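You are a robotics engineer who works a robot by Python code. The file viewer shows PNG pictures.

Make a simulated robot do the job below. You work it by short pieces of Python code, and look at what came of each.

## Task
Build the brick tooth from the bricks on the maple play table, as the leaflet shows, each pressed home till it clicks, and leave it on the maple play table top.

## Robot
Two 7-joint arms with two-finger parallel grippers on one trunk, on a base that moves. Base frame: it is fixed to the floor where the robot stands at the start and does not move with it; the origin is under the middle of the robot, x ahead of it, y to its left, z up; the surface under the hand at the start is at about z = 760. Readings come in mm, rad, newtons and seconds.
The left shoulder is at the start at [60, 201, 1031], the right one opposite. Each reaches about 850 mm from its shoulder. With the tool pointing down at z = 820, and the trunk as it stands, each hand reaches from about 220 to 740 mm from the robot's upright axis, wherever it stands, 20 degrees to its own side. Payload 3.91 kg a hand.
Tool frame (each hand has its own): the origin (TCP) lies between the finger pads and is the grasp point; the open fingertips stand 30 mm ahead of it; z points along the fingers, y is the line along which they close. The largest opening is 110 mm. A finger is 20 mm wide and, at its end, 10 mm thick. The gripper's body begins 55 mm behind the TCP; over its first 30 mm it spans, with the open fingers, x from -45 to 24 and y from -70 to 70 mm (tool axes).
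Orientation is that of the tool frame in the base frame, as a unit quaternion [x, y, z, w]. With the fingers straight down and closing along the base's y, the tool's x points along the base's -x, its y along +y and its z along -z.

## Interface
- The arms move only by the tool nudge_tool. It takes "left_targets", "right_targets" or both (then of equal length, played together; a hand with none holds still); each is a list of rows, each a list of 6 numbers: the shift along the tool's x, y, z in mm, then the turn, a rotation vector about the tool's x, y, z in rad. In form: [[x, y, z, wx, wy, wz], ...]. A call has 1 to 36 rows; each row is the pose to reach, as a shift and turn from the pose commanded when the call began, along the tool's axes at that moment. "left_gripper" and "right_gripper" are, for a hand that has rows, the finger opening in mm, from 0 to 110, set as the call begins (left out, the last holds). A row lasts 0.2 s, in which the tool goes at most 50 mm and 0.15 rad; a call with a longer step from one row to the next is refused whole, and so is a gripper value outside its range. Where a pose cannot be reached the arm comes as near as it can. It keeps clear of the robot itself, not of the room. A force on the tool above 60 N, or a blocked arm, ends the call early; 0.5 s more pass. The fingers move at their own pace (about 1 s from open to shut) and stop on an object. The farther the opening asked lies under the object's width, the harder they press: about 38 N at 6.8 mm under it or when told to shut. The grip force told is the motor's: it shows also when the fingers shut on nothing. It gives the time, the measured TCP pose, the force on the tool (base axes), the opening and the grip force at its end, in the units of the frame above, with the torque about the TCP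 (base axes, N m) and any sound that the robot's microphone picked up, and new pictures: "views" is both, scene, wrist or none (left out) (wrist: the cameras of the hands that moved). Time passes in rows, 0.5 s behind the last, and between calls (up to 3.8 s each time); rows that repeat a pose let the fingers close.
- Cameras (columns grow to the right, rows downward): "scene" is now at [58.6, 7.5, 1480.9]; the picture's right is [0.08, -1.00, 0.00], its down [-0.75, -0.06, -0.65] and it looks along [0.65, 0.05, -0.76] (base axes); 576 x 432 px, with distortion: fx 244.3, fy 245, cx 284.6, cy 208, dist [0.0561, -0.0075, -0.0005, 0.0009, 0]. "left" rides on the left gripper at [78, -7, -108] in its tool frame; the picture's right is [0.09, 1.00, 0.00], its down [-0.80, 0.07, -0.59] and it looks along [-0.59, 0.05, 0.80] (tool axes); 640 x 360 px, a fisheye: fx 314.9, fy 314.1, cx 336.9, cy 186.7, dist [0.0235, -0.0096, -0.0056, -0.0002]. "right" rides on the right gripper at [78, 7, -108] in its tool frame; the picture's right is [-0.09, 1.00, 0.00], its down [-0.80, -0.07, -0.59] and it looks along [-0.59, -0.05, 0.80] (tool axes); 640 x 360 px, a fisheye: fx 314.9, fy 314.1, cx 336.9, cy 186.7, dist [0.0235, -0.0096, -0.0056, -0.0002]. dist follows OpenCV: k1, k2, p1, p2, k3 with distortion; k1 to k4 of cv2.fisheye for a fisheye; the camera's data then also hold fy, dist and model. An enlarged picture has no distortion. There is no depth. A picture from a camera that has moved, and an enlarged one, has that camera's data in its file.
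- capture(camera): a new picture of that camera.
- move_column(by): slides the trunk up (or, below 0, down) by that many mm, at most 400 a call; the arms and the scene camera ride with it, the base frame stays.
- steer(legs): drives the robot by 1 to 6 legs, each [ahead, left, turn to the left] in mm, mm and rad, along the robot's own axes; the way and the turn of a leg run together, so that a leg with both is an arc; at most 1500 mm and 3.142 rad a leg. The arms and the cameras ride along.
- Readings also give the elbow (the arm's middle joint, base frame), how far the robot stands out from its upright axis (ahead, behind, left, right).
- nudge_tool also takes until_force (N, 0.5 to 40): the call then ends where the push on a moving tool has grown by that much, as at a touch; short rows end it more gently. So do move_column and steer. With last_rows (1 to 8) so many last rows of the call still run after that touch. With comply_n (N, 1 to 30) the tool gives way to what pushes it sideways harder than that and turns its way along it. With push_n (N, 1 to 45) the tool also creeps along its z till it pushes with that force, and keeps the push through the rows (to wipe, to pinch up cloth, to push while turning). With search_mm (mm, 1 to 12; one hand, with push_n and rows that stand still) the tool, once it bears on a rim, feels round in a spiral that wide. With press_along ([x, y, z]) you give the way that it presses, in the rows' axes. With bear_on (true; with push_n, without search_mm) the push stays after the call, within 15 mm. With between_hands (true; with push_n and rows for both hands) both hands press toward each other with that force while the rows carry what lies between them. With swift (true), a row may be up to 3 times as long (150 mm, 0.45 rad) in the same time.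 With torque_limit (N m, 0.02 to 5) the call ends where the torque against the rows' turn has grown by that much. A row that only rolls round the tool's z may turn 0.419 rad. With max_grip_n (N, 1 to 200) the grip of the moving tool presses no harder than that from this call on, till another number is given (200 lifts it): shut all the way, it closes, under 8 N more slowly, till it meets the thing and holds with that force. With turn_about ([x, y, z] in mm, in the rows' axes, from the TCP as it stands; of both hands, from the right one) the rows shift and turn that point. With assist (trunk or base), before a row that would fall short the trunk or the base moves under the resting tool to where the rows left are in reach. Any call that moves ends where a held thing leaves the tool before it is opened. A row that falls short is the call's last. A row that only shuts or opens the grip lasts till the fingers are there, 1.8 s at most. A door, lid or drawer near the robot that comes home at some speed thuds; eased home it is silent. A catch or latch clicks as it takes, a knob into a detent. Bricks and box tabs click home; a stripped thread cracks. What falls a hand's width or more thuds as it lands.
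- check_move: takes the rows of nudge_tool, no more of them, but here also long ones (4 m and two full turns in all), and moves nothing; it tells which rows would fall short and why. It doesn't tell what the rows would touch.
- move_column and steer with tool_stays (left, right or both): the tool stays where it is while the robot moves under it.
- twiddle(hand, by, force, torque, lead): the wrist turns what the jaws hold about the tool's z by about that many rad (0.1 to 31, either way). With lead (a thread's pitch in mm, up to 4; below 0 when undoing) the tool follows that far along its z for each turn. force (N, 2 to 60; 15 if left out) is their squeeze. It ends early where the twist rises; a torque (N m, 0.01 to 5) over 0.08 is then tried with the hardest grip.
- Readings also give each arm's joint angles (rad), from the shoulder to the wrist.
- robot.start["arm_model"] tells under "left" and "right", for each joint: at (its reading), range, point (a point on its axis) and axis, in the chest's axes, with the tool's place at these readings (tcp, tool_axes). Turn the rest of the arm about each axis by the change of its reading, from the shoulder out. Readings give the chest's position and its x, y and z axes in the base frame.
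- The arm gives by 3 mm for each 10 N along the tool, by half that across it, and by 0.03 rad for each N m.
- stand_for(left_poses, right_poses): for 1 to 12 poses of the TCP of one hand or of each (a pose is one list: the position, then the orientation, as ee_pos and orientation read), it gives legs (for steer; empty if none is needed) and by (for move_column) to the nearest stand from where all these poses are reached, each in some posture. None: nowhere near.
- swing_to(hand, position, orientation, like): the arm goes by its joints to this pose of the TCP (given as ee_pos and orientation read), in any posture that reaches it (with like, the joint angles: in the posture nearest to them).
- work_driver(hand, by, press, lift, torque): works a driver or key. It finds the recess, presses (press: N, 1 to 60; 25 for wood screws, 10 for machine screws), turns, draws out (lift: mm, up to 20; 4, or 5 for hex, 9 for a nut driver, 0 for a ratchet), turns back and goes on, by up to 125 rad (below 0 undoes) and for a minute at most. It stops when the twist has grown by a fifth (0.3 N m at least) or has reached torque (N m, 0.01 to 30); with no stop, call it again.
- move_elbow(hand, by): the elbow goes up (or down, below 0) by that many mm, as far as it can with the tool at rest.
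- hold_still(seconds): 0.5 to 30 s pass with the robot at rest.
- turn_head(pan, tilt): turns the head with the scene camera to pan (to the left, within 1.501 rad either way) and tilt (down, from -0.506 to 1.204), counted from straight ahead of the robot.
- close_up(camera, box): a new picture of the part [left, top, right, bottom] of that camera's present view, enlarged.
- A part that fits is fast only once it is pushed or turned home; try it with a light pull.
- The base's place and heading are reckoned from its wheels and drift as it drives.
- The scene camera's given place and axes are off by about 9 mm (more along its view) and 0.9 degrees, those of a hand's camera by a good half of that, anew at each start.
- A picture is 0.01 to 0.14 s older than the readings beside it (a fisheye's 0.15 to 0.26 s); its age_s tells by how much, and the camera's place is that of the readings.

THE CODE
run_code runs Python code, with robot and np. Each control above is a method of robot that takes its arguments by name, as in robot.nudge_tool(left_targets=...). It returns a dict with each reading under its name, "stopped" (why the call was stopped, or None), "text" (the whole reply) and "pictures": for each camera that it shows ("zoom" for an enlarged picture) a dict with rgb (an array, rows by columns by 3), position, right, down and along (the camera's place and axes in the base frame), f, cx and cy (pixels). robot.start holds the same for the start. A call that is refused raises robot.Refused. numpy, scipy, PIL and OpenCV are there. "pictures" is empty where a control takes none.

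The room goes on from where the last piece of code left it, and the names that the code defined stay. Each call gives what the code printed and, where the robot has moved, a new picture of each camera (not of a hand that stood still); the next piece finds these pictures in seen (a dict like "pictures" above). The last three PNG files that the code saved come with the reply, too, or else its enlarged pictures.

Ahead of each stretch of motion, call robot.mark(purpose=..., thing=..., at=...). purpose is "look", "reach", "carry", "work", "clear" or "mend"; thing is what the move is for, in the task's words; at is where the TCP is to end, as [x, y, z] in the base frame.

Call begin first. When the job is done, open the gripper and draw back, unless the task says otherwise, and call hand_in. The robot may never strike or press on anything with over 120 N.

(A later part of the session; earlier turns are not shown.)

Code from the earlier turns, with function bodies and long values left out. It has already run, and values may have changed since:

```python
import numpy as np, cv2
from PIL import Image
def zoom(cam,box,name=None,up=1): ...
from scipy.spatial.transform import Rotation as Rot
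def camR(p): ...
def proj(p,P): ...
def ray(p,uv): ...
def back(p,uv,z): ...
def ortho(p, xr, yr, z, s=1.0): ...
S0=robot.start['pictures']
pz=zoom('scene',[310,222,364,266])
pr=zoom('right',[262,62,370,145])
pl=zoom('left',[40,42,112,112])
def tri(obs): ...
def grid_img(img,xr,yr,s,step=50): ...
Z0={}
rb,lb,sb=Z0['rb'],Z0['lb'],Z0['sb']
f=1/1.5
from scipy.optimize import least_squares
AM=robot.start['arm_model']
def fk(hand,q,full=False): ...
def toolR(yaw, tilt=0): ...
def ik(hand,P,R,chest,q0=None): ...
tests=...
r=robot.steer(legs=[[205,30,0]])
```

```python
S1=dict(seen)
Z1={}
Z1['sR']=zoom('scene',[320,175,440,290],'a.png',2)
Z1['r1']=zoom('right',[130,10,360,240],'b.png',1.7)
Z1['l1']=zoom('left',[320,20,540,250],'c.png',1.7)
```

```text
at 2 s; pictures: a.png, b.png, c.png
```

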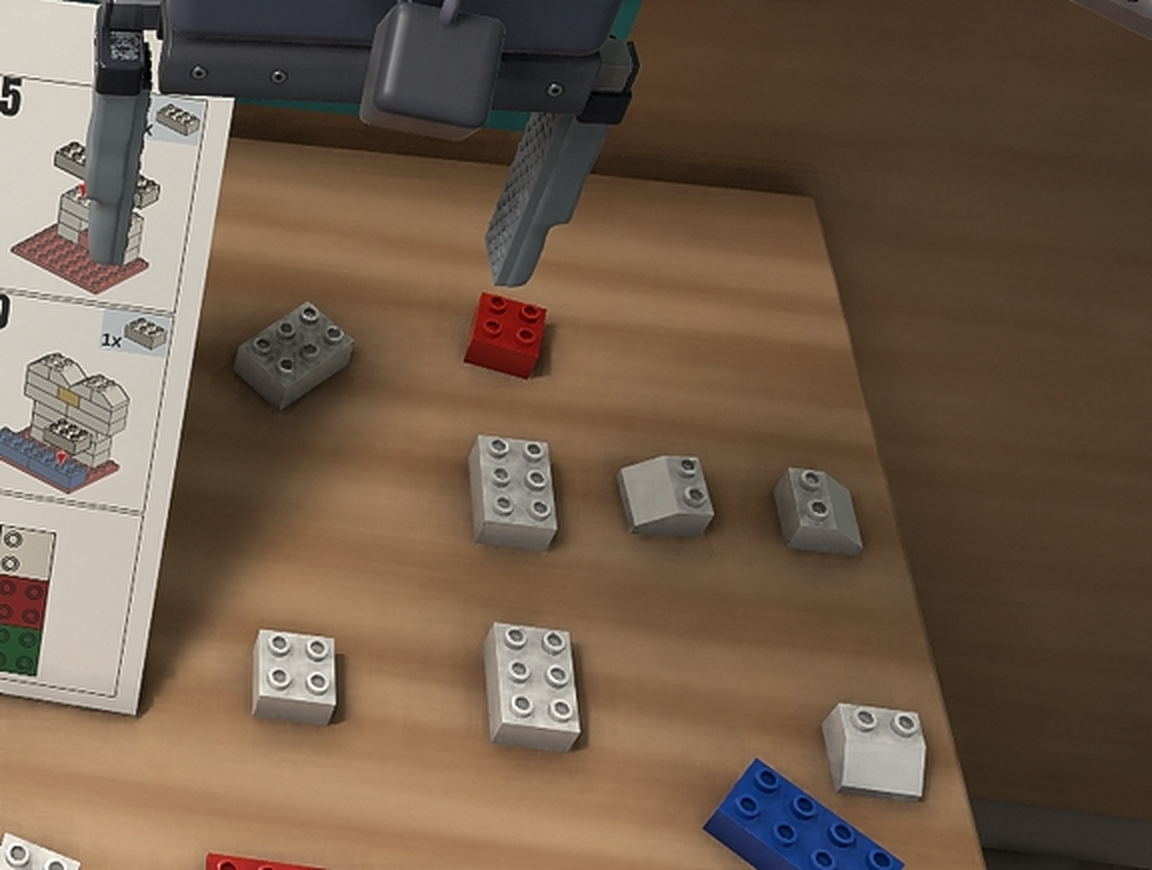

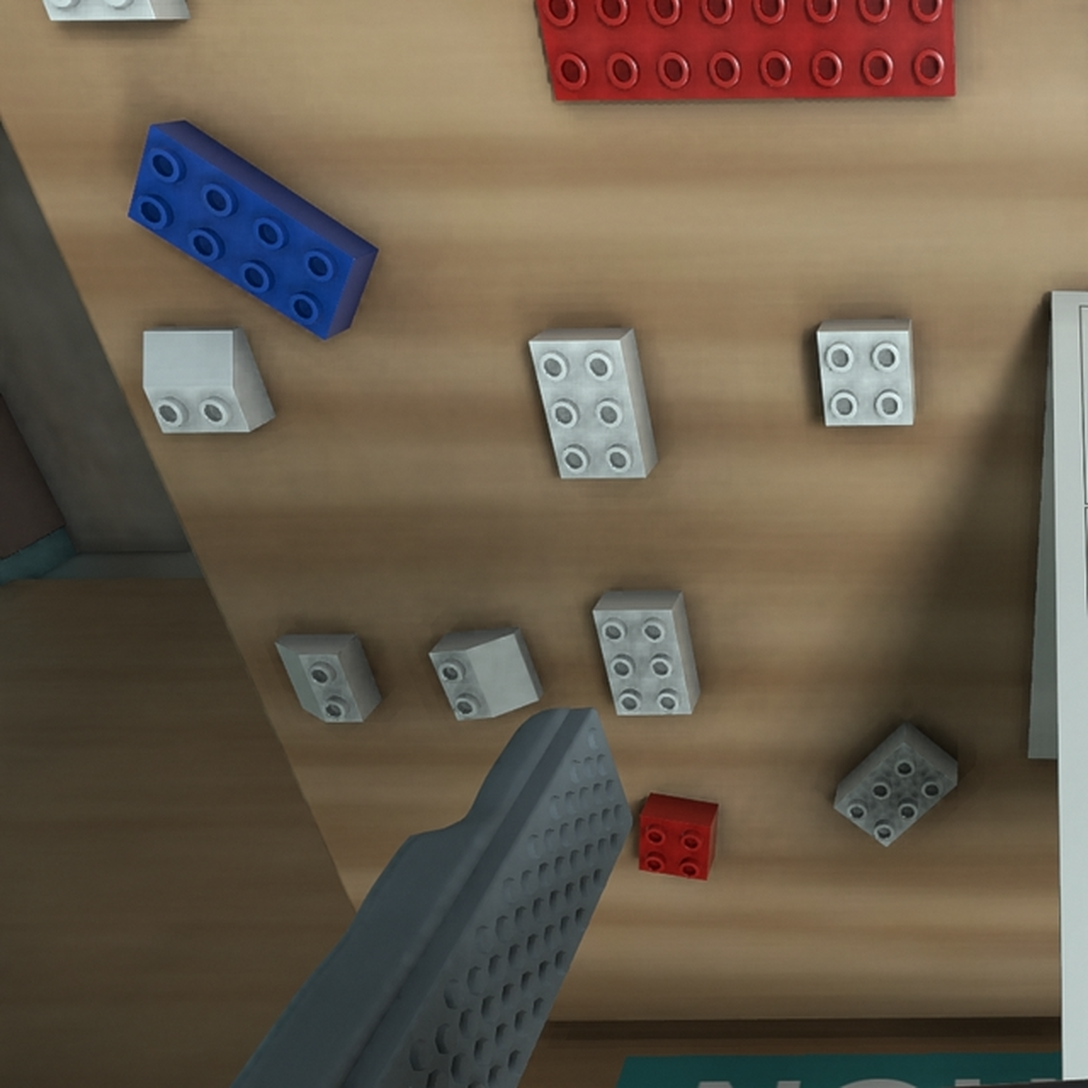

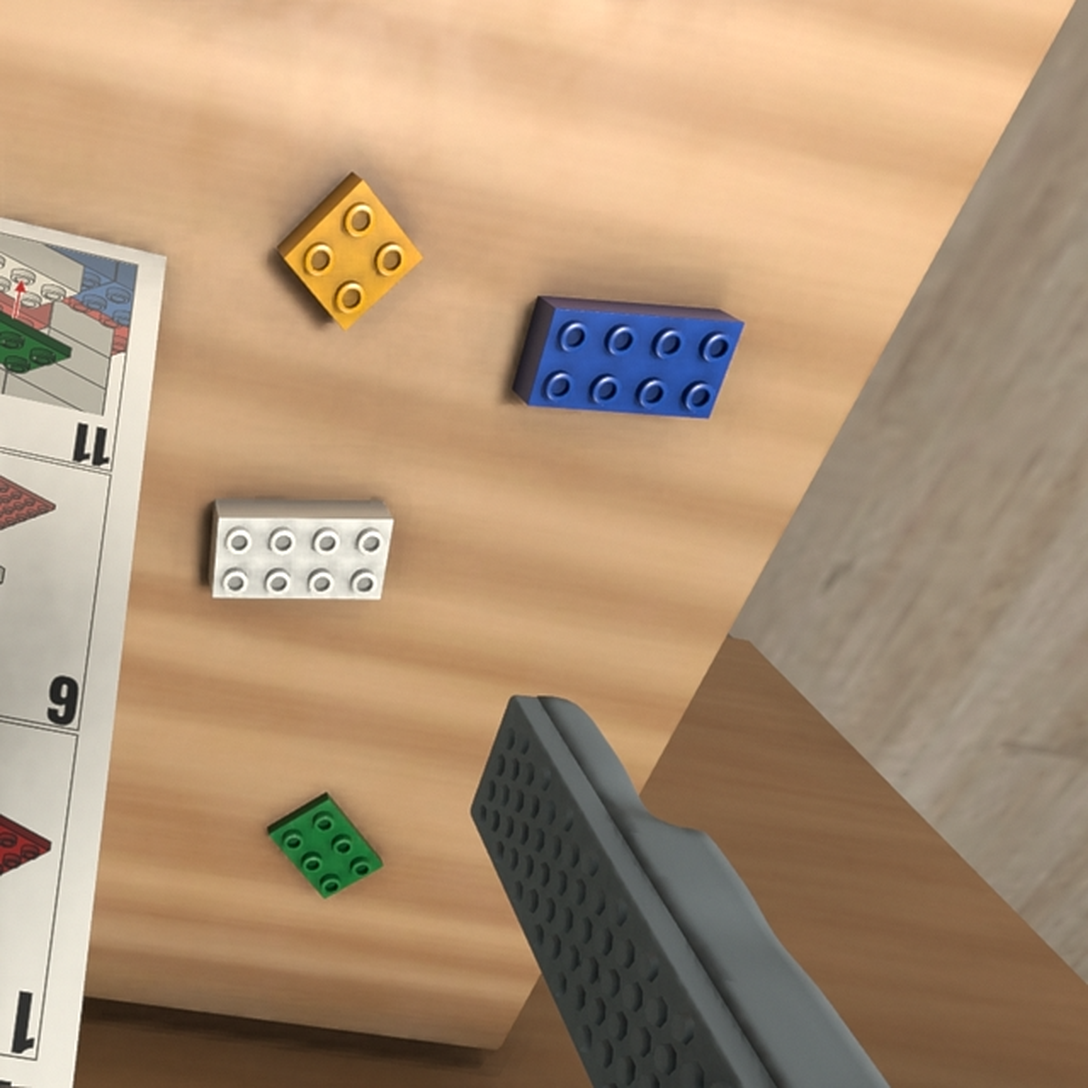

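```python
src = r'''
from scipy.ndimage import map_coordinates, gaussian_filter
from scipy.optimize import minimize, least_squares
G=dict(H=19.2,PH=4.0,GH=4.0,SH=4.5,RO=4.7,RI=3.0,LIP=3.0,ZT=760.)
CAL={'left':np.zeros(6),'right':np.zeros(6),'scene':np.zeros(6)}
MOUNT={}
def T4(R,t):
    T=np.eye(4);T[:3,:3]=R;T[:3,3]=t;return T
def ap(T,P): return np.asarray(P,float)@T[:3,:3].T+T[:3,3]
def inv(T): return T4(T[:3,:3].T,-T[:3,:3].T@T[:3,3])
def ex(v): return T4(Rot.from_rotvec(np.asarray(v[3:6],float)).as_matrix(),v[:3])
def lg(T): return np.r_[T[:3,3],Rot.from_matrix(T[:3,:3]).as_rotvec()]
def Tp(x,y,z,yaw): return T4(Rot.from_euler('z',yaw,degrees=True).as_matrix(),[x,y,z])
def desc(T):
    e=Rot.from_matrix(T[:3,:3]).as_euler('ZYX',degrees=True); return np.r_[T[:3,3],e].round(2)
def camT0(p):
    U,_,Vt=np.linalg.svd(camR(p).T); return T4(U@Vt,p['position'])
def camT(p,cal=None): return camT0(p)@ex(CAL[p['cam']] if cal is None else cal)
def fixp(p,cam=None):
    q=dict(p)
    if cam: q['cam']=cam
    T=camT(q); q.update(position=T[:3,3],right=T[:3,0],down=T[:3,1],along=T[:3,2]); return q
def pj(p,Xc): return np.stack([p['f']*Xc[...,0]/Xc[...,2]+p['cx'],p['f']*Xc[...,1]/Xc[...,2]+p['cy']],-1)
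def dims(kind):
    nx,ny,k=kind
    H={'b':G['H'],'s':G['H'],'p':G['PH'],'g':G['GH']}[k]
    return nx*8-0.1,ny*8-0.1,H
def studs(kind):
    nx,ny,k=kind
    S=[((i-(nx-1)/2)*16,(j-(ny-1)/2)*16) for i in range(nx) for j in range(ny)]
    if k=='s': S=[s for s in S if s[0]<0]   # slope falls toward +x
    return np.array(S)
def planes(kind):
    a,b,H=dims(kind)
    N=[[1,0,0],[-1,0,0],[0,1,0],[0,-1,0],[0,0,1],[0,0,-1]]; D=[a,a,b,b,H,0]
    if kind[2]=='s':
        n=np.array([H-G['LIP'],0,a]); n/=np.linalg.norm(n); N.append(n); D.append(n[2]*H)
    return np.array(N,float),np.array(D,float)
def boxpl(lo,hi): return np.array([[1,0,0],[-1,0,0],[0,1,0],[0,-1,0],[0,0,1],[0,0,-1.]]),np.array([hi[0],-lo[0],hi[1],-lo[1],hi[2],-lo[2]],float)
def model(kind,step=1.5,ns=20):
    a,b,H=dims(kind); P=[];Tn=[];K=[]
    def seg(p,q,k):
        p=np.array(p,float);q=np.array(q,float);L=np.linalg.norm(q-p); n=max(int((L-2)/step),1)
        for t in (np.linspace(1/L,1-1/L,n) if n>1 else [0.5]): P.append(p+t*(q-p));Tn.append((q-p)/L);K.append(k)
    if kind[2]=='s': prof=[(-a,0),(-a,H),(0,H),(a,G['LIP']),(a,0)]
    else: prof=[(-a,0),(-a,H),(a,H),(a,0)]
    for i,(x,z) in enumerate(prof):
        x2,z2=prof[(i+1)%len(prof)]
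        seg((x,-b,z),(x,b,z),3 if z==0 else 0)
        for y in(-b,b): seg((x,y,z),(x2,y,z2),3 if z==0 and z2==0 else 0)
    for sx,sy in studs(kind):
        for k,r in ((1,G['RO']),(2,G['RI'])):
            for t in np.arange(ns)*2*np.pi/ns:
                P.append([sx+r*np.cos(t),sy+r*np.sin(t),H+G['SH']]);Tn.append([-np.sin(t),np.cos(t),0]);K.append(k)
    return np.array(P),np.array(Tn),np.array(K)
def hit(C,P,N,D,shrink=0.05):
    d=P-C; den=d@N.T; num=(D-shrink)-N@C
    with np.errstate(divide='ignore',invalid='ignore'): t=num/den
    t0=np.where(den<0,t,-np.inf).max(1); t1=np.where(den>0,t,np.inf).min(1)
    return (t0<t1)&(t1>0)&(t0<1)
def hitstuds(C,P,kind,r=0.0):
    H=dims(kind)[2]; out=np.zeros(len(P),bool); d=C-P; S=studs(kind)
    for z in H+G['SH']*np.array([0.05,0.35,0.7,0.97]):
        t=(z-P[:,2])/d[:,2]; Q=P[:,:2]+d[:,:2]*t[:,None]
        out|=(t>0)&(np.linalg.norm(Q[:,None]-S[None],axis=2).min(1)<G['RO']+r)
    return out
def fingerocc(Tt,w):
    o=[]
    for s in(1,-1):
        for (z0,z1,th,hw) in ((8,31,11,10.8),(-60,8,19,13)):
            ys=sorted([s*(w/2+0.3),s*(w/2+th)]); o.append((Tt,boxpl((-hw,ys[0],z0),(hw,ys[1],z1)),None))
    o.append((Tt,boxpl((-46,-72,-90),(25,72,-53)),None)); return o
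def visible(p,kind,T,P,occ=()):
    C=camT(p)[:3,3]; Cl=ap(inv(T),C)
    v=~hit(Cl,P,*planes(kind)); v&=~hitstuds(Cl,P,kind,0.4)
    W=ap(T,P)
    for To,pl,k in occ:
        Ti=inv(To); c=ap(Ti,C); w=ap(Ti,W)
        v&=~hit(c,w,*pl,shrink=-0.4)
        if k is not None: v&=~hitstuds(c,w,k,0.4)
    Xc=ap(inv(camT(p)),W); uv=pj(p,Xc); h,w=p['rgb'].shape[:2]
    return v&(Xc[:,2]>10)&(uv[:,0]>6)&(uv[:,0]<w-7)&(uv[:,1]>6)&(uv[:,1]<h-7)
def grads(p,s):
    key=('g',round(s,1))
    if key not in p:
        I=np.log(p['rgb'].astype(np.float32)+25); B=cv2.GaussianBlur(I,(0,0),max(key[1],0.6))
        p[key]=(cv2.Sobel(B,-1,1,0,ksize=3)/8,cv2.Sobel(B,-1,0,1,ksize=3)/8)
    return p[key]
def samp(A,uv):
    sh=uv.shape[:-1]; u=uv.reshape(-1,2).astype(np.float32); n=len(u); m=(n+999)//1000*1000
    u=np.r_[u,np.zeros((m-n,2),np.float32)].reshape(-1,1000,2)
    return cv2.remap(A,u[...,0],u[...,1],cv2.INTER_LINEAR).reshape(m,-1)[:n].reshape(sh+(-1,))
def uvn(p,Tc,P,Tn):
    uv=pj(p,ap(Tc,P)); t=pj(p,ap(Tc,P+0.1*Tn))-uv; t/=np.linalg.norm(t,axis=1,keepdims=True)+1e-9
    return uv,np.c_[-t[:,1],t[:,0]]
def estr(p,s,uv,n):
    gx,gy=grads(p,s); g=samp(gx,uv)*n[...,0:1]+samp(gy,uv)*n[...,1:2]; return np.linalg.norm(g,axis=-1)
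def coarse(p,kind,T,occ=(),rng=8,yr=6,st=1.0,ys=2):
    P,Tn,K=model(kind,3,10); v=visible(p,kind,T,P,occ); P=P[v];Tn=Tn[v]; Ci=inv(camT(p))
    sc=p['f']/ap(Ci,T[:3,3])[2]; s=max(0.45*st*sc,0.8); best=(-1,None)
    g=np.arange(-rng,rng+.01,st); DX=np.array([(a,b,0) for a in g for b in g])
    for y in np.arange(-yr,yr+.01,ys):
        Ty=T@Tp(0,0,0,y); uv,n=uvn(p,Ci@Ty,P,Tn)
        U=pj(p,ap(Ci@Ty,P[None]+DX[:,None]))
        e=np.sqrt(estr(p,s,U,n[None])).mean(1); i=e.argmax()
        if e[i]>best[0]: best=(e[i],Ty@Tp(*DX[i],0))
    return best[1]
def corr(p,kind,T,occ,w,kinds=(0,1,2)):
    P,Tn,K=model(kind); v=visible(p,kind,T,P,occ)&np.isin(K,kinds); P=P[v];Tn=Tn[v];K=K[v]; Ci=inv(camT(p))
    sc=p['f']/ap(Ci,T[:3,3])[2]; uv,n=uvn(p,Ci@T,P,Tn); wp=max(w*sc,1.5); ts=np.linspace(-wp,wp,25)
    E=estr(p,max(0.8,0.08*sc),uv[:,None]+ts[None,:,None]*n[:,None],n[:,None])
    i=(E*np.exp(-0.5*(ts/wp)**2)).argmax(1); ar=np.arange(len(P)); ok=(i>0)&(i<24); i=np.clip(i,1,23)
    a,b,c=E[ar,i-1],E[ar,i],E[ar,i+1]; dl=np.clip(0.5*(a-c)/np.minimum(a-2*b+c,-1e-9),-1,1)
    t=ts[i]+dl*(ts[1]-ts[0]); ok&=b>0.008; wt=np.sqrt(np.clip(b/0.04,0,1))
    return dict(p=p,P=P[ok],uv=(uv+t[:,None]*n)[ok],n=n[ok],w=wt[ok],K=K[ok],sc=sc,N=len(P))
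def cres(c,Tc): return ((pj(c['p'],ap(Tc,c['P']))-c['uv'])*c['n']).sum(1)/c['sc']*c['w']
def fit(p,parts,T,occ=(),dof=(0,1,5),ws=(1.2,0.8,0.5,0.5),kinds=(0,1,2)):
    # parts: list of (kind, local T); all ride with T
    if isinstance(parts,tuple): parts=[(parts,np.eye(4))]
    Ci=inv(camT(p)); dof=list(dof); scl=np.array([1,1,1,.05,.05,.05])[dof]
    for w in ws:
        cs=[]
        for i,(k,L) in enumerate(parts):
            o=list(occ)+[(T@L2,planes(k2),k2) for j,(k2,L2) in enumerate(parts) if j!=i]
            c=corr(p,k,T@L,o,w,kinds); c['P']=ap(L,c['P']); cs.append(c)
        c=dict(p=p,sc=cs[0]['sc'],N=sum(x['N'] for x in cs),**{a:np.concatenate([x[a] for x in cs]) for a in('P','uv','n','w','K')})
        def mk(x):
            v=np.zeros(6);v[dof]=x*scl;return T@ex(v)
        s=least_squares(lambda x:np.r_[cres(c,Ci@mk(x)),0.01*x],np.zeros(len(dof)),loss='soft_l1',f_scale=0.12); T=mk(s.x)
    c['rms']=float(np.sqrt(np.mean(cres(c,Ci@T)**2))); return T,c
def draw(img,p,kind,T,occ=(),col=(0,255,0),up=1):
    P,Tn,K=model(kind,1.0,20); v=visible(p,kind,T,P,occ); uv=pj(p,ap(inv(camT(p))@T,P[v]))
    for u in (uv+0.5)*up-0.5: cv2.circle(img,(int(u[0]*8),int(u[1]*8)),8,col,-1,cv2.LINE_AA,3)
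    return img
def big(p,up): return cv2.resize(p['rgb'],None,fx=up,fy=up,interpolation=cv2.INTER_CUBIC)
def save(n,img): Image.fromarray(img).save(n)
def zoom_at(cam,W,margin=6,full=None):
    full=full or robot.capture(camera=cam)['pictures'][cam]
    uv=proj(fixp(full,cam),np.array(W,float).reshape(-1,3)); lo=uv.min(0)-margin; hi=uv.max(0)+margin
    h,w=full['rgb'].shape[:2]
    box=[int(max(lo[0],0)),int(max(lo[1],0)),int(min(hi[0]+1,w)),int(min(hi[1]+1,h))]
    p=robot.close_up(camera=cam,box=box)['pictures']['zoom']; p['cam']=cam; return p
def corners(kind,T,m=0):
    a,b,H=dims(kind); return ap(T,[(x*(a+m),y*(b+m),z) for x in(-1,1) for y in(-1,1) for z in(0,H+5)])
'''
open('vis.py','w').write(src); exec(src)
for d in (Z0,Z1):
    for k,v in d.items(): v['cam']={'s':'scene','r':'right','l':'left'}[k[0]]
pz['cam']='scene';pr['cam']='right';pl['cam']='left'
PL=(6,8,'p')
T=Tp(522.3,-147,760,-4.65)
T,c=fit(pr,PL,T,dof=(0,1,2,3,4,5)); print(desc(T),c['rms'],len(c['P']),c['N'])
save('a.png',draw(big(pr,2),pr,PL,T,up=2))
```

```text
[ 523.35 -147.1   758.89   -4.73    0.06   -0.2 ] 0.11548707691048725 2191 2212
at 2 s; pictures: a.png
```

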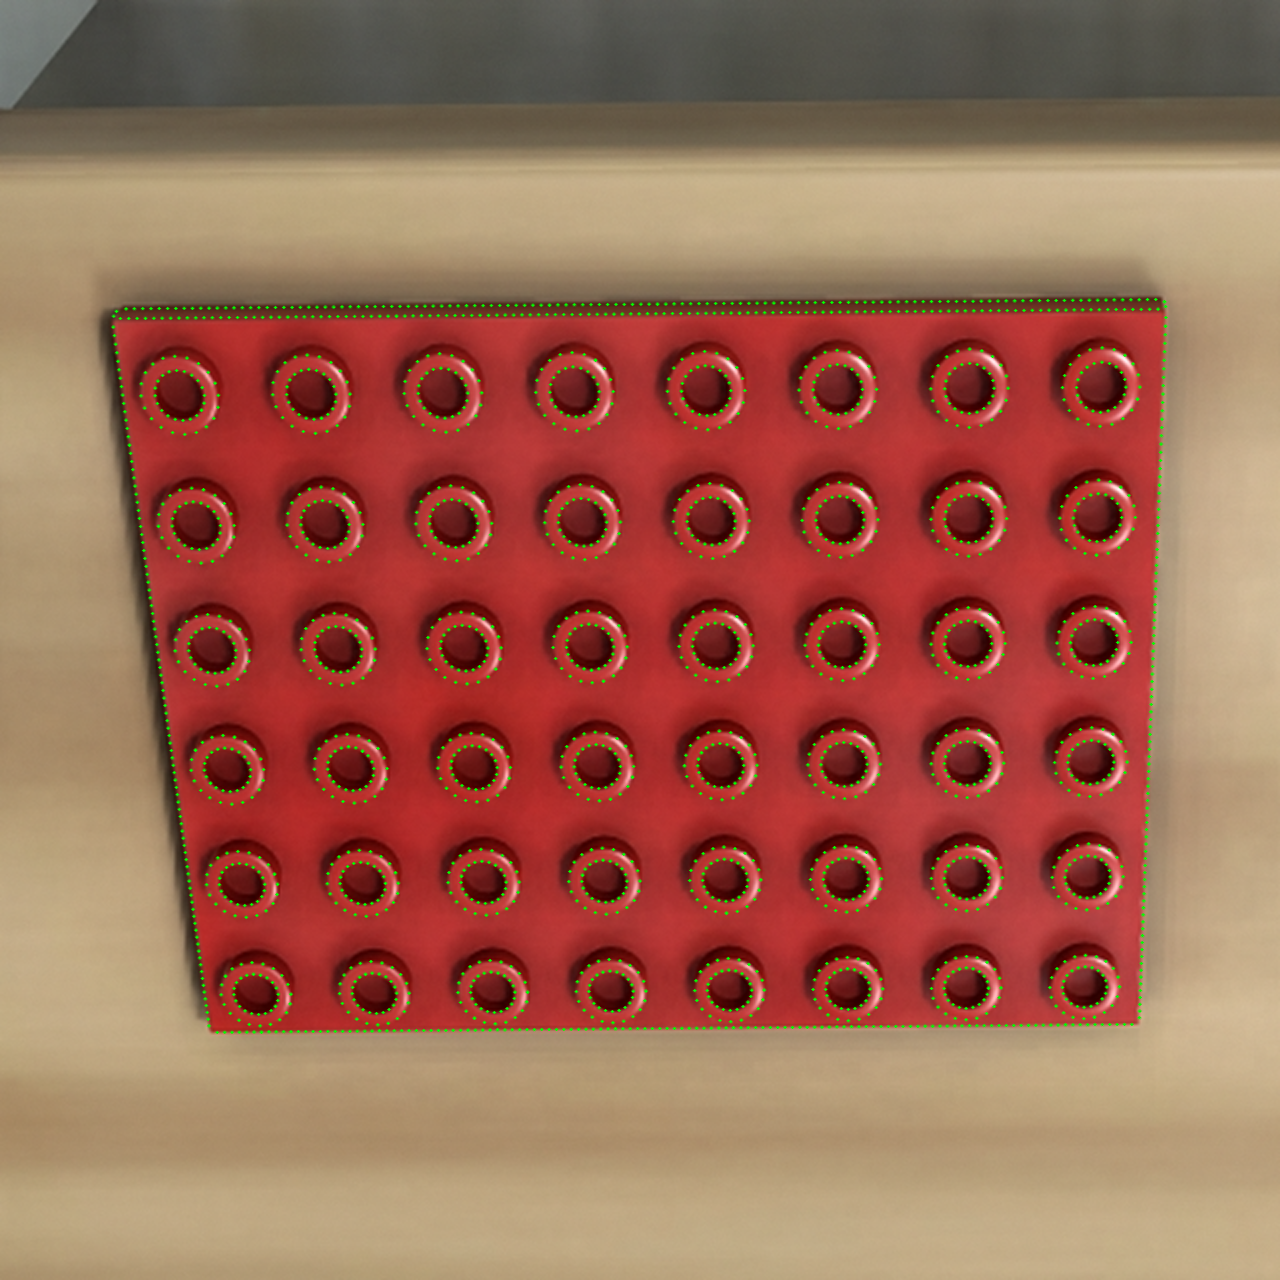

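```python
B22=(2,2,'b');B23=(3,2,'b');B24=(4,2,'b');SL=(2,2,'s');GR=(3,2,'g')
OB={'plate':(PL,523,-147,-4.7),
'w22a':(B22,514,-333,-4.7),'w22b':(B22,649,-129,-4.7),'w22c':(B22,551,-17,-18),'w22d':(B22,567,73,38),
'w23a':(B23,653,-228,-4.7),'w23b':(B23,753,-238,-4.7),'w23e':(B23,830,-138,-48),'w23c':(B23,577,352,76),'w23d':(B23,560,478,76),
'sla':(SL,628,-362,175),'slb':(SL,745,-303,100),'slc':(SL,745,-372,-95),'sld':(SL,570,197,-40),
'bla':(B24,586,-320,50),'blb':(B24,692,505,90),'red':(B22,850,-245,-15),'org':(B22,672,408,45),'w24a':(B24,780,420,95),'grn':(GR,905,448,40)}
KIND={k:v[0] for k,v in OB.items()}
POSE={k:Tp(v[1],v[2],760,v[3]) for k,v in OB.items()}
def overlay(p,names,up=2,poses=None,occ=()):
    img=big(p,up)
    for k in names: draw(img,p,KIND[k],(poses or POSE)[k],occ,up=up)
    return img
fullS=robot.capture(camera='scene')['pictures']['scene']
fullR=robot.capture(camera='right')['pictures']['right']
fullL=robot.capture(camera='left')['pictures']['left']
OBS=[]  # (name, corr, stand)
FITS={}
def tile(ims,n=5,s=300):
    ims=[cv2.resize(i,(s,s*i.shape[0]//i.shape[1]),interpolation=cv2.INTER_AREA) for i in ims]
    h=max(i.shape[0] for i in ims); ims=[np.pad(i,((0,h-i.shape[0]),(0,0),(0,0))) for i in ims]
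    while len(ims)%n: ims.append(np.zeros_like(ims[0]))
    return np.vstack([np.hstack(ims[i:i+n]) for i in range(0,len(ims),n)])
def measure(cam,k,full=None,T=None,rng=10,yr=10,occ=(),margin=None,dof=(0,1,5)):
    T=POSE[k] if T is None else T
    p=zoom_at(cam,corners(KIND[k],T,rng if margin is None else margin),2,full)
    if rng>0: T=coarse(p,KIND[k],T,occ,rng,yr,1.0,2.5)
    T,c=fit(p,KIND[k],T,occ,dof=dof)
    return T,c,draw(big(p,1),p,KIND[k],T,occ)
ims=[]
for k in ['w22b','w23a','w23b','w23e','sla','slb','slc','bla','red']:
    T,c,im=measure('right',k,fullR,rng=12); print(k,desc(T),round(c['rms'],2),len(c['P']),c['N']); ims.append(im); FITS[('right',1,k)]=(T,c)
for k in ['org','blb','w24a','grn']:
    T,c,im=measure('left',k,fullL,rng=16); print(k,desc(T),round(c['rms'],2),len(c['P']),c['N']); ims.append(im); FITS[('left',1,k)]=(T,c)
save('a.png',tile(ims,4,380))
```

```text
w22b [ 655.06 -126.84  760.     -4.59    0.      0.  ] 0.19 266 269
w23a [ 657.24 -226.7   760.     -4.42    0.      0.  ] 0.19 364 371
w23b [ 756.07 -234.36  760.     -4.47    0.      0.  ] 0.2 367 371
w23e [ 829.06 -141.22  760.    -49.18    0.      0.  ] 0.21 367 371
sla [ 636.44 -365.01  760.    175.82    0.      0.  ] 0.17 179 192
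slb [ 757.43 -304.09  760.     90.2     0.      0.  ] 0.24 143 194
slc [ 755.22 -374.24  760.    -94.65    0.      0.  ] 0.2 165 203
bla [ 593.56 -323.54  760.     48.65    0.      0.  ] 0.17 461 473
red [ 848.58 -245.57  760.    -16.8     0.      0.  ] 0.2 256 261
org [682.1  420.5  760.    50.31   0.     0.  ] 0.16 260 260
blb [706.33 521.78 760.    91.1    0.     0.  ] 0.14 469 473
w24a [785.37 424.03 760.    94.55   0.     0.  ] 0.12 472 473
grn [919.94 456.07 760.    43.52   0.     0.  ] 0.18 285 335
at 2 s; pictures: a.png
```

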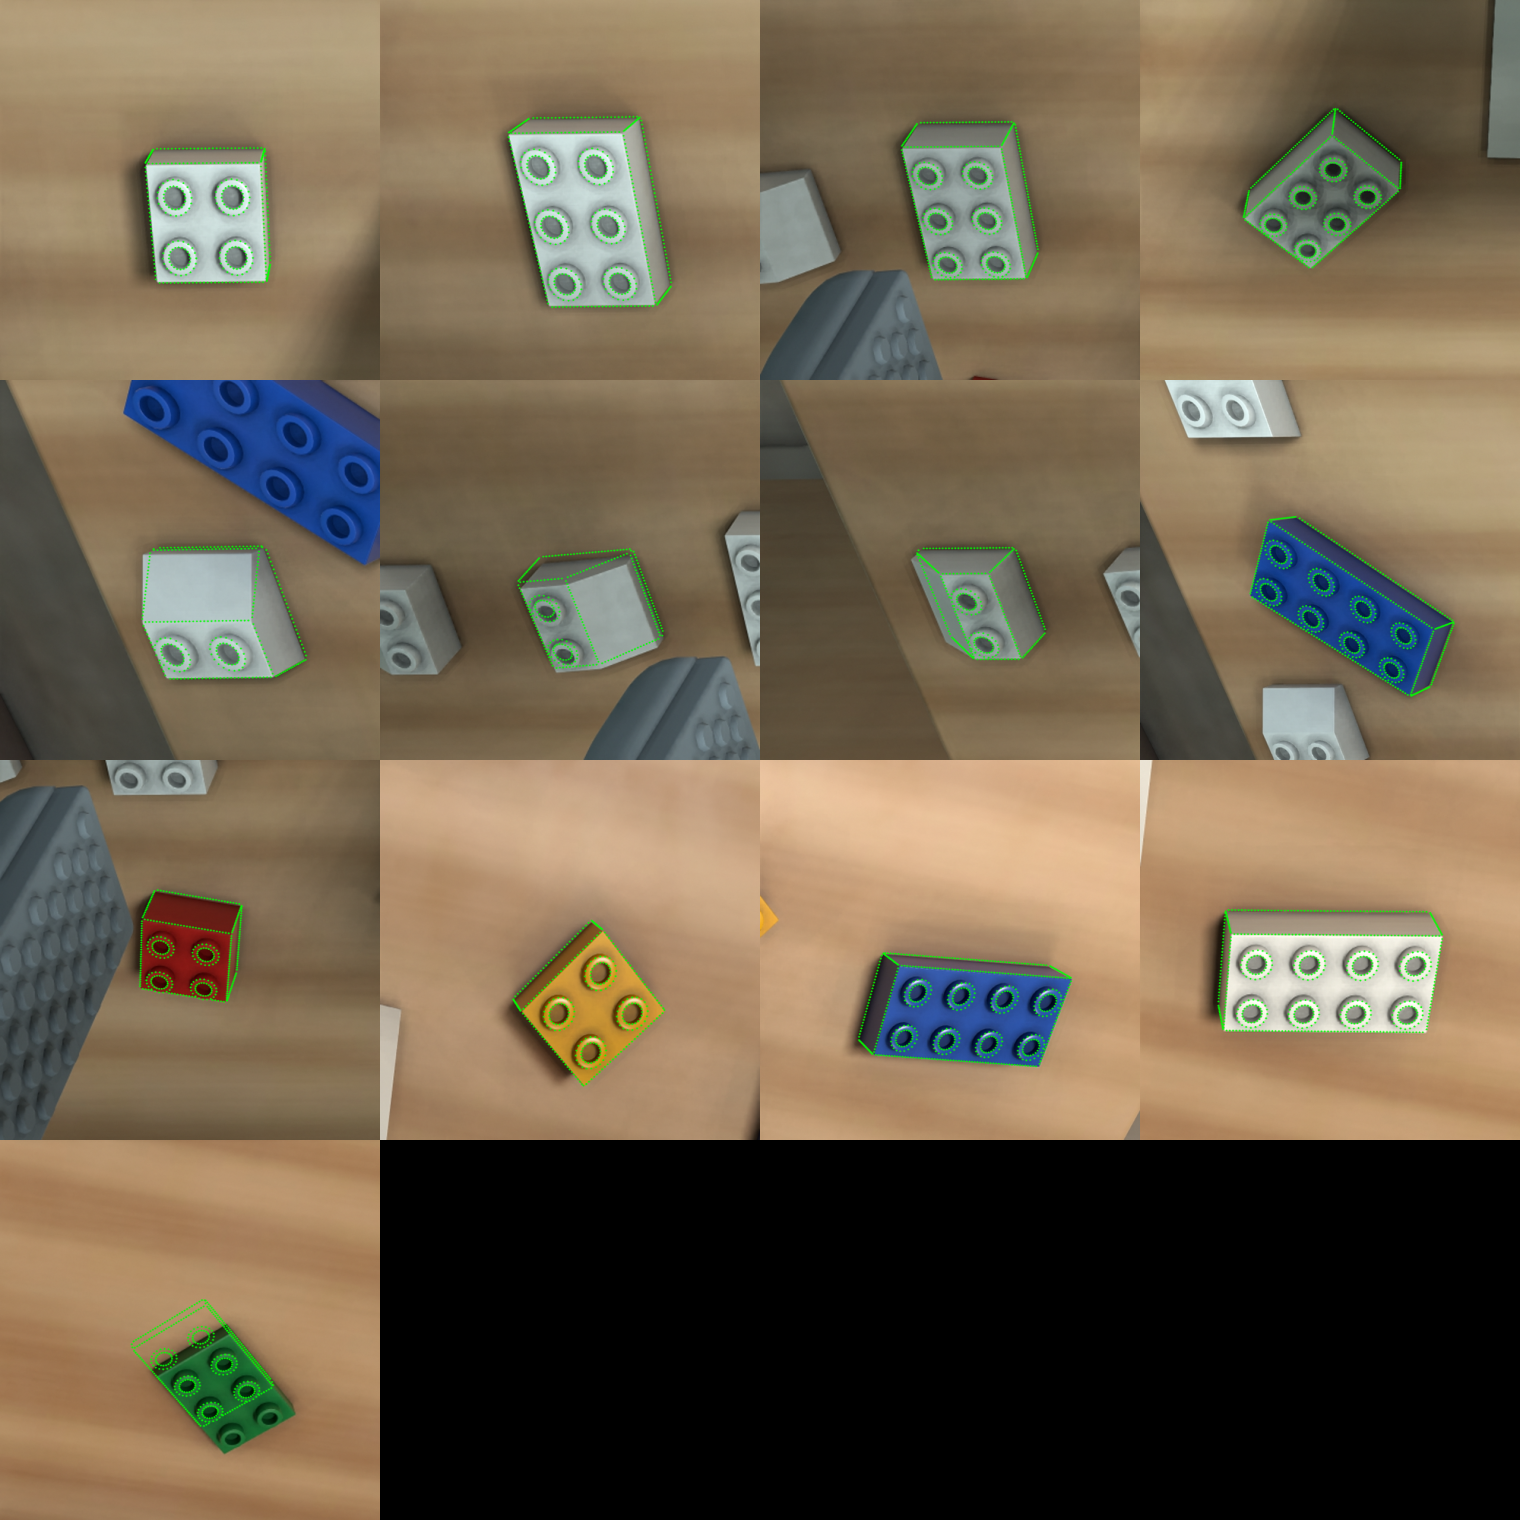

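```python
for (cam,s,k),(T,c) in FITS.items(): POSE[k]=T
POSE['grn']=POSE['grn']@Tp(16,0,0,0); POSE['slb']=Tp(756,-304,760,100)
def score(p,kind,T,occ=(),kinds=(0,1,2)):
    P,Tn,K=model(kind); v=visible(p,kind,T,P,occ)&np.isin(K,kinds); uv,n=uvn(p,inv(camT(p))@T,P[v],Tn[v]); return np.sqrt(estr(p,1.0,uv,n)).mean()
for lip in (3,4,5,6,7,8,9.6):
    G['LIP']=lip; out=[]
    for k in('sla','slb','slc'):
        p=FITS[('right',1,k)][1]['p']; T=coarse(p,SL,POSE[k],(),3,6); T,c=fit(p,SL,T,dof=(0,1,2,5)); out.append((round(score(p,SL,T,kinds=(0,)),3),desc(T)[:4]))
    print(lip,out)
for gh in (3.2,4,4.8,6.4,9.6):
    G['GH']=gh; p=FITS[('left',1,'grn')][1]['p']; T=coarse(p,GR,POSE['grn'],(),6,4); T,c=fit(p,GR,T); print(gh,score(p,GR,T,kinds=(0,3)),desc(T))
save('a.png',big(FITS[('left',1,'grn')][1]['p'],2))
```

```text
3 [(np.float64(0.304), array([ 636.81, -366.24,  758.2 ,  175.72])), (np.float64(0.318), array([ 761.49, -306.46,  755.69,   89.91])), (np.float64(0.217), array([ 758.44, -378.82,  753.36,  -94.26]))]
4 [(np.float64(0.301), array([ 637.74, -369.24,  753.99,  176.  ])), (np.float64(0.334), array([ 762.21, -307.32,  754.23,   89.87])), (np.float64(0.219), array([ 758.5 , -378.88,  753.27,  -94.2 ]))]
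5 [(np.float64(0.324), array([ 638.48, -371.52,  750.69,  175.79])), (np.float64(0.352), array([ 763.55, -309.03,  751.4 ,   89.97])), (np.float64(0.225), array([ 758.46, -378.81,  753.39,  -94.18]))]
6 [(np.float64(0.36), array([ 638.01, -370.11,  752.77,  175.92])), (np.float64(0.391), array([ 764.13, -309.8 ,  750.1 ,   90.25])), (np.float64(0.249), array([ 758.12, -378.28,  754.24,  -94.1 ]))]
7 [(np.float64(0.397), array([ 637.63, -368.83,  754.53,  175.76])), (np.float64(0.402), array([ 762.73, -308.1 ,  752.92,   90.42])), (np.float64(0.324), array([ 757.61, -377.64,  755.14,  -94.31]))]
8 [(np.float64(0.377), array([ 637.38, -367.95,  755.62,  175.51])), (np.float64(0.374), array([ 762.08, -307.37,  754.09,   90.72])), (np.float64(0.298), array([ 759.28, -380.06,  751.42,  -94.36]))]
9.6 [(np.float64(0.322), array([ 636.89, -366.38,  757.88,  175.56])), (np.float64(0.326), array([ 763.47, -309.15,  751.08,   90.93])), (np.float64(0.252), array([ 759.14, -379.84,  751.77,  -94.29]))]
3.2 0.3408963852274413 [932.38 467.49 760.    43.32   0.     0.  ]
4 0.33903934374037176 [931.78 467.23 760.    43.32   0.     0.  ]
4.8 0.3536906282172656 [931.18 466.98 760.    43.32   0.     0.  ]
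6.4 0.4282957353883375 [929.98 466.46 760.    43.31   0.     0.  ]
9.6 0.31573962764853625 [927.51 465.42 760.    43.31   0.     0.  ]
at 2 s; pictures: a.png
```

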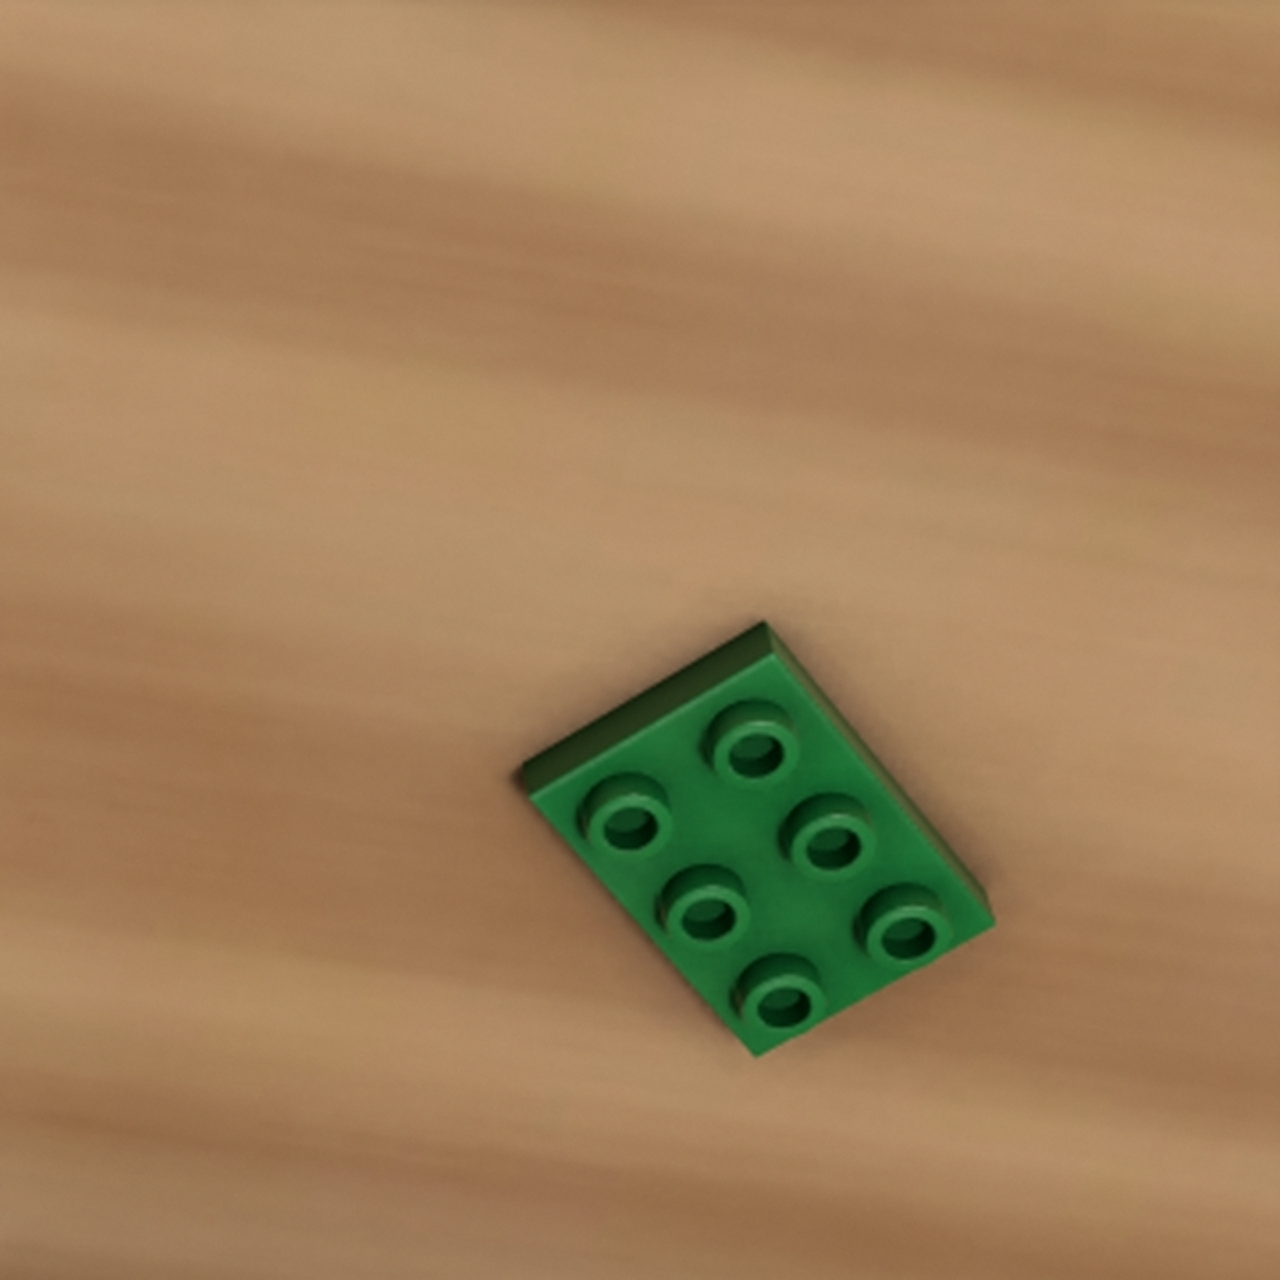

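```python
G['LIP']=7.1;G['GH']=6.4
for ph in (3.2,4,4.8,5.5,6.4):
    G['PH']=ph; out=[]
    for p,T in ((pr,Tp(523.3,-147.1,763-ph,-4.7)),(pz,Tp(523,-133.5,760-ph,-3.8)),(pl,Tp(527,-145,765.5-ph,-5.5))):
        T=coarse(p,PL,T,(),4,1,1,1); T,c=fit(p,PL,T,dof=range(6)); out.append((round(score(p,PL,T,kinds=(3,)),3),desc(T)))
    print(ph,out)
```

```text
3.2 [(np.float64(0.202), array([ 523.36, -147.1 ,  759.69,   -4.73,    0.06,   -0.2 ])), (np.float64(0.322), array([ 529.79, -135.72,  746.89,   -3.8 ,    0.28,   -0.16])), (np.float64(0.246), array([ 526.89, -144.02,  763.7 ,   -5.11,   -0.94,    0.34]))]
4 [(np.float64(0.354), array([ 523.36, -147.1 ,  758.89,   -4.73,    0.06,   -0.2 ])), (np.float64(0.327), array([ 529.79, -135.72,  746.08,   -3.8 ,    0.28,   -0.16])), (np.float64(0.285), array([ 526.9 , -144.01,  762.91,   -5.11,   -0.94,    0.34]))]
4.8 [(np.float64(0.511), array([ 523.35, -147.11,  758.09,   -4.73,    0.05,   -0.2 ])), (np.float64(0.506), array([ 529.78, -135.72,  745.29,   -3.8 ,    0.28,   -0.16])), (np.float64(0.445), array([ 526.92, -144.01,  762.1 ,   -5.11,   -0.95,    0.34]))]
5.5 [(np.float64(0.535), array([ 523.36, -147.11,  757.37,   -4.73,    0.05,   -0.2 ])), (np.float64(0.266), array([ 527.06, -135.12,  747.06,   -3.19,   -1.84,   -0.22])), (np.float64(0.522), array([ 526.93, -144.03,  761.38,   -5.11,   -0.95,    0.34]))]
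6.4 [(np.float64(0.433), array([ 523.36, -147.11,  756.47,   -4.73,    0.05,   -0.2 ])), (np.float64(0.254), array([ 527.06, -135.12,  746.21,   -3.18,   -1.81,   -0.22])), (np.float64(0.42), array([ 526.95, -144.03,  760.48,   -5.11,   -0.95,    0.34]))]
at 2 s; pictures: none, as the robot has not moved
```

```python
G['PH']=5.0
POSE['grn']=Tp(930,466.5,760,43.3)
OBS=[]; SHOT={}
def add_obs(shot,k,T,c):
    # T is in the frame of the present calibration; keep the pose relative to the camera
    p=c['p']; Tc=inv(camT(p))@T
    r=cres(c,Tc); J=np.zeros((len(r),6)); keep=np.abs(r)<0.4
    for i in range(6):
        v=np.zeros(6); v[i]=1e-2 if i<3 else 1e-4; J[:,i]=(cres(c,Tc@ex(v))-r)/v[i]
    J=J[keep]; r=r[keep]; Hs=J.T@J; d=-np.linalg.solve(Hs+1e-6*np.eye(6),J.T@r)
    w,V=np.linalg.eigh(Hs); L=(V*np.sqrt(np.maximum(w,0))).T/np.sqrt(len(r))/0.04
    OBS.append(dict(shot=shot,cam=p['cam'],k=k,C0=camT0(p),Tc=Tc,d=d,L=L))
def obs_in(p,shot,k,T,rng=12,yr=5,occ=(),ims=None):
    T=coarse(p,KIND[k],T,occ,rng,yr,1.0,2.5); T,c=fit(p,KIND[k],T,occ); T,c=fit(p,KIND[k],T,occ,dof=(0,1,2,5),ws=(0.6,0.5))
    ok=len(c['P'])>0.85*c['N'] and c['rms']<0.25
    print(shot,k,desc(T)[:4],round(c['rms'],2),len(c['P']),c['N'],ok)
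    if ok: add_obs(shot,k,T,c)
    return T
for (cam,s,k),(T,c) in FITS.items(): obs_in(c['p'],cam+'1',k,POSE[k],3,3)
obs_in(pr,'right0','plate',Tp(523.3,-147.1,758,-4.7),2,0); obs_in(pl,'left0','plate',Tp(527,-144,762,-5.1),2,0)
for k in ['w22a','w22b','w23a','w23b','slb']: POSE[k+'_']=obs_in(Z0['r1'],'right0',k,POSE[k],8)
for k in ['w22c','sld']: POSE[k]=obs_in(Z0['r2'],'right0',k,POSE[k],10,10)
for k in ['org','w24a']: obs_in(Z0['l1'],'left0',k,POSE[k],8)
POSE['w23c']=obs_in(Z0['l1'],'left0','w23c',Tp(590,364,760,76),8,8);POSE['w23d']=obs_in(Z0['l1'],'left0','w23d',Tp(572,492,760,76),8,8)
POSE['w22c']=obs_in(Z0['l3'],'left0','w22c',Tp(556,-13,760,-18),8,8);POSE['w22d']=obs_in(Z0['l3'],'left0','w22d',Tp(573,79,760,38),8,8);POSE['sld']=obs_in(Z0['l3'],'left0','sld',Tp(577,205,760,-40),8,10)
save('a.png',overlay(Z0['l3'],['w22c','w22d','sld']))
```

```text
right1 w22b [ 656.39 -127.6   754.29   -4.5 ] 0.1 267 269 True
right1 w23a [ 658.41 -228.58  754.97   -4.37] 0.1 371 371 True
right1 w23b [ 758.71 -236.53  754.45   -4.4 ] 0.12 367 371 True
right1 w23e [ 832.65 -142.1   754.57  -49.3 ] 0.14 365 371 True
right1 sla [ 637.6  -368.74  754.64  175.73] 0.12 191 192 True
right1 slb [ 758.32 -302.94  760.33   96.43] 0.23 150 194 False
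right1 slc [ 757.76 -377.85  754.83  -94.32] 0.17 198 201 True
right1 bla [ 593.82 -325.47  756.85   48.59] 0.13 465 473 True
right1 red [ 853.2  -248.34  753.35  -16.84] 0.13 256 261 True
left1 org [682.56 421.06 757.55  50.38] 0.14 260 260 True
left1 blb [706.38 521.89 759.77  91.1 ] 0.14 469 473 True
left1 w24a [785.22 423.95 760.35  94.54] 0.12 472 473 True
left1 grn [928.27 465.75 762.22  43.33] 0.16 336 337 True
right0 plate [ 523.36 -147.09  757.9    -4.68] 0.12 2192 2214 True
left0 plate [ 526.99 -144.95  761.01   -5.42] 0.27 2095 2183 False
right0 w22a [ 518.25 -338.23  755.61   -4.35] 0.22 255 269 True
right0 w22b [ 655.93 -128.06  755.34   -4.46] 0.22 220 254 True
right0 w23a [ 657.17 -228.5   756.38   -4.7 ] 0.24 314 364 True
right0 w23b [ 757.44 -236.97  755.59   -4.83] 0.37 300 362 False
right0 slb [ 761.98 -308.24  754.21   90.27] 0.35 179 190 False
right0 w22c [555.07 -14.26 752.95 -19.56] 0.17 241 269 True
right0 sld [575.8  205.16 753.73 -43.45] 0.21 183 190 True
left0 org [687.53 419.12 761.32  50.08] 0.35 226 264 False
left0 w24a [788.63 421.23 766.33  94.87] 0.43 389 453 False
left0 w23c [589.72 364.78 764.63  73.75] 0.19 305 371 False
left0 w23d [572.82 489.5  763.01  76.19] 0.37 334 371 False
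left0 w22c [558.57 -13.76 759.58 -20.35] 0.22 254 268 True
left0 w22d [574.15  79.9  762.28  37.25] 0.19 245 256 True
left0 sld [579.8  207.07 765.03 -44.06] 0.18 190 202 True
at 2 s; pictures: a.png
```

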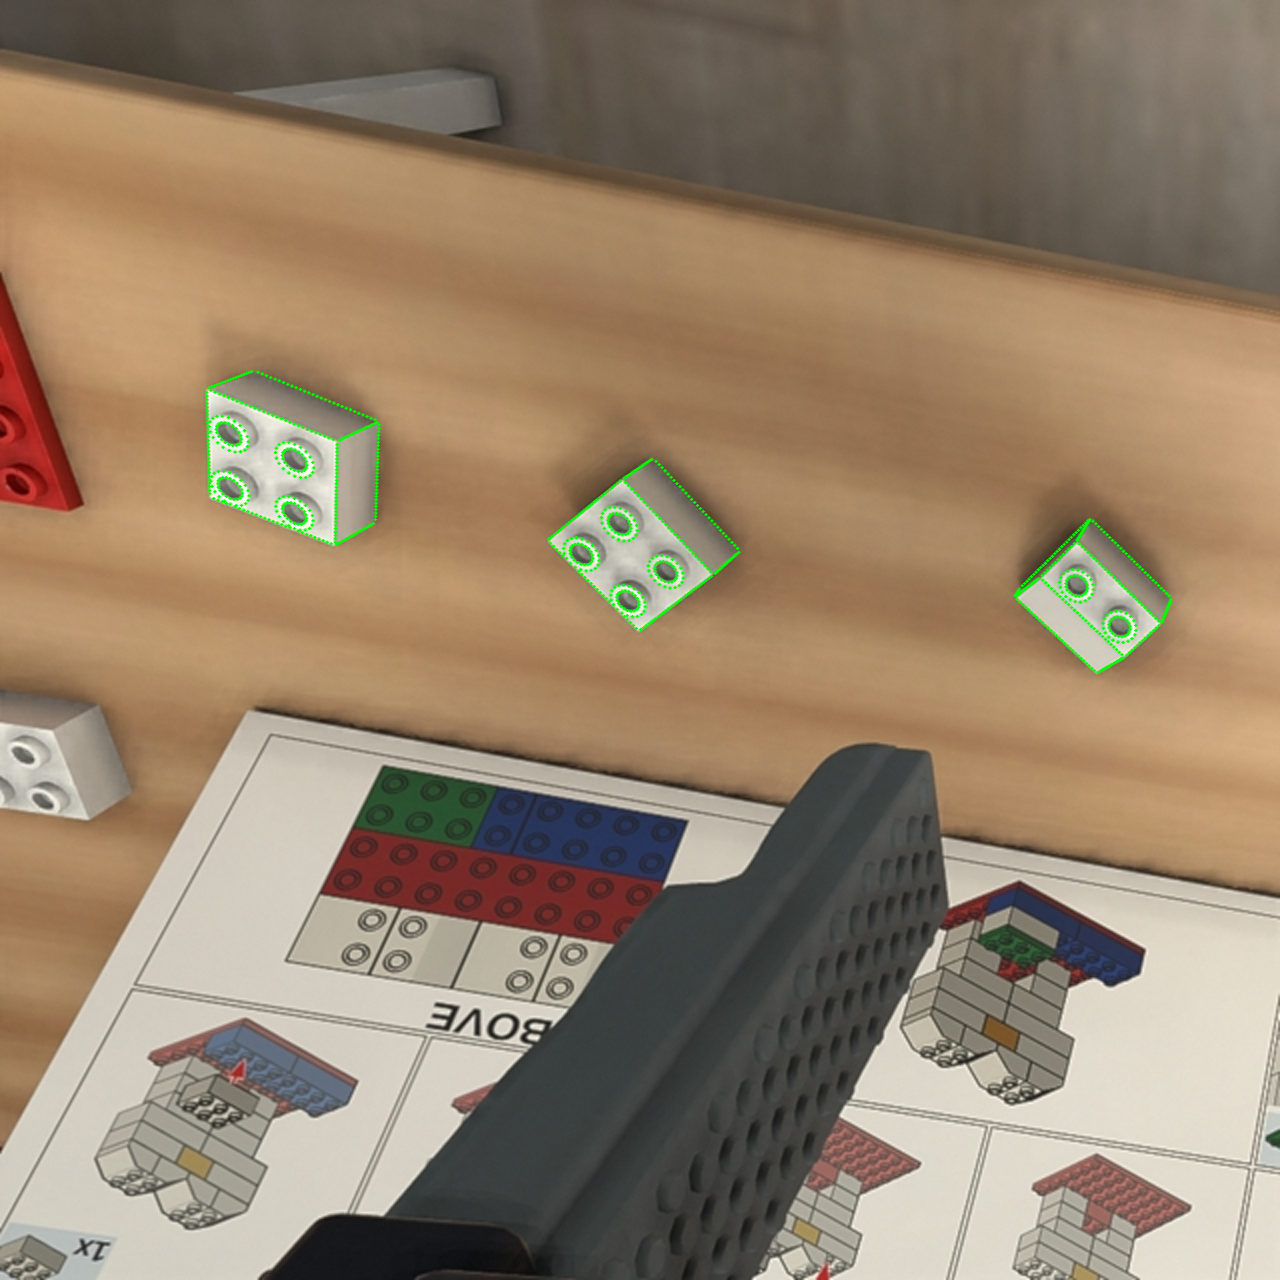

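```python
save('a.png',np.vstack([big(S0['scene'],3)[150:700],big(S1['scene'],3)[200:850]]))
Z1['rw']=zoom('right',[200,150,600,360],'b.png',1.6); Z1['rw']['cam']='right'
Z1['lw']=zoom('left',[0,0,380,300],'c.png',1.6); Z1['lw']['cam']='left'
```

```text
at 2 s; pictures: a.png, b.png, c.png
```

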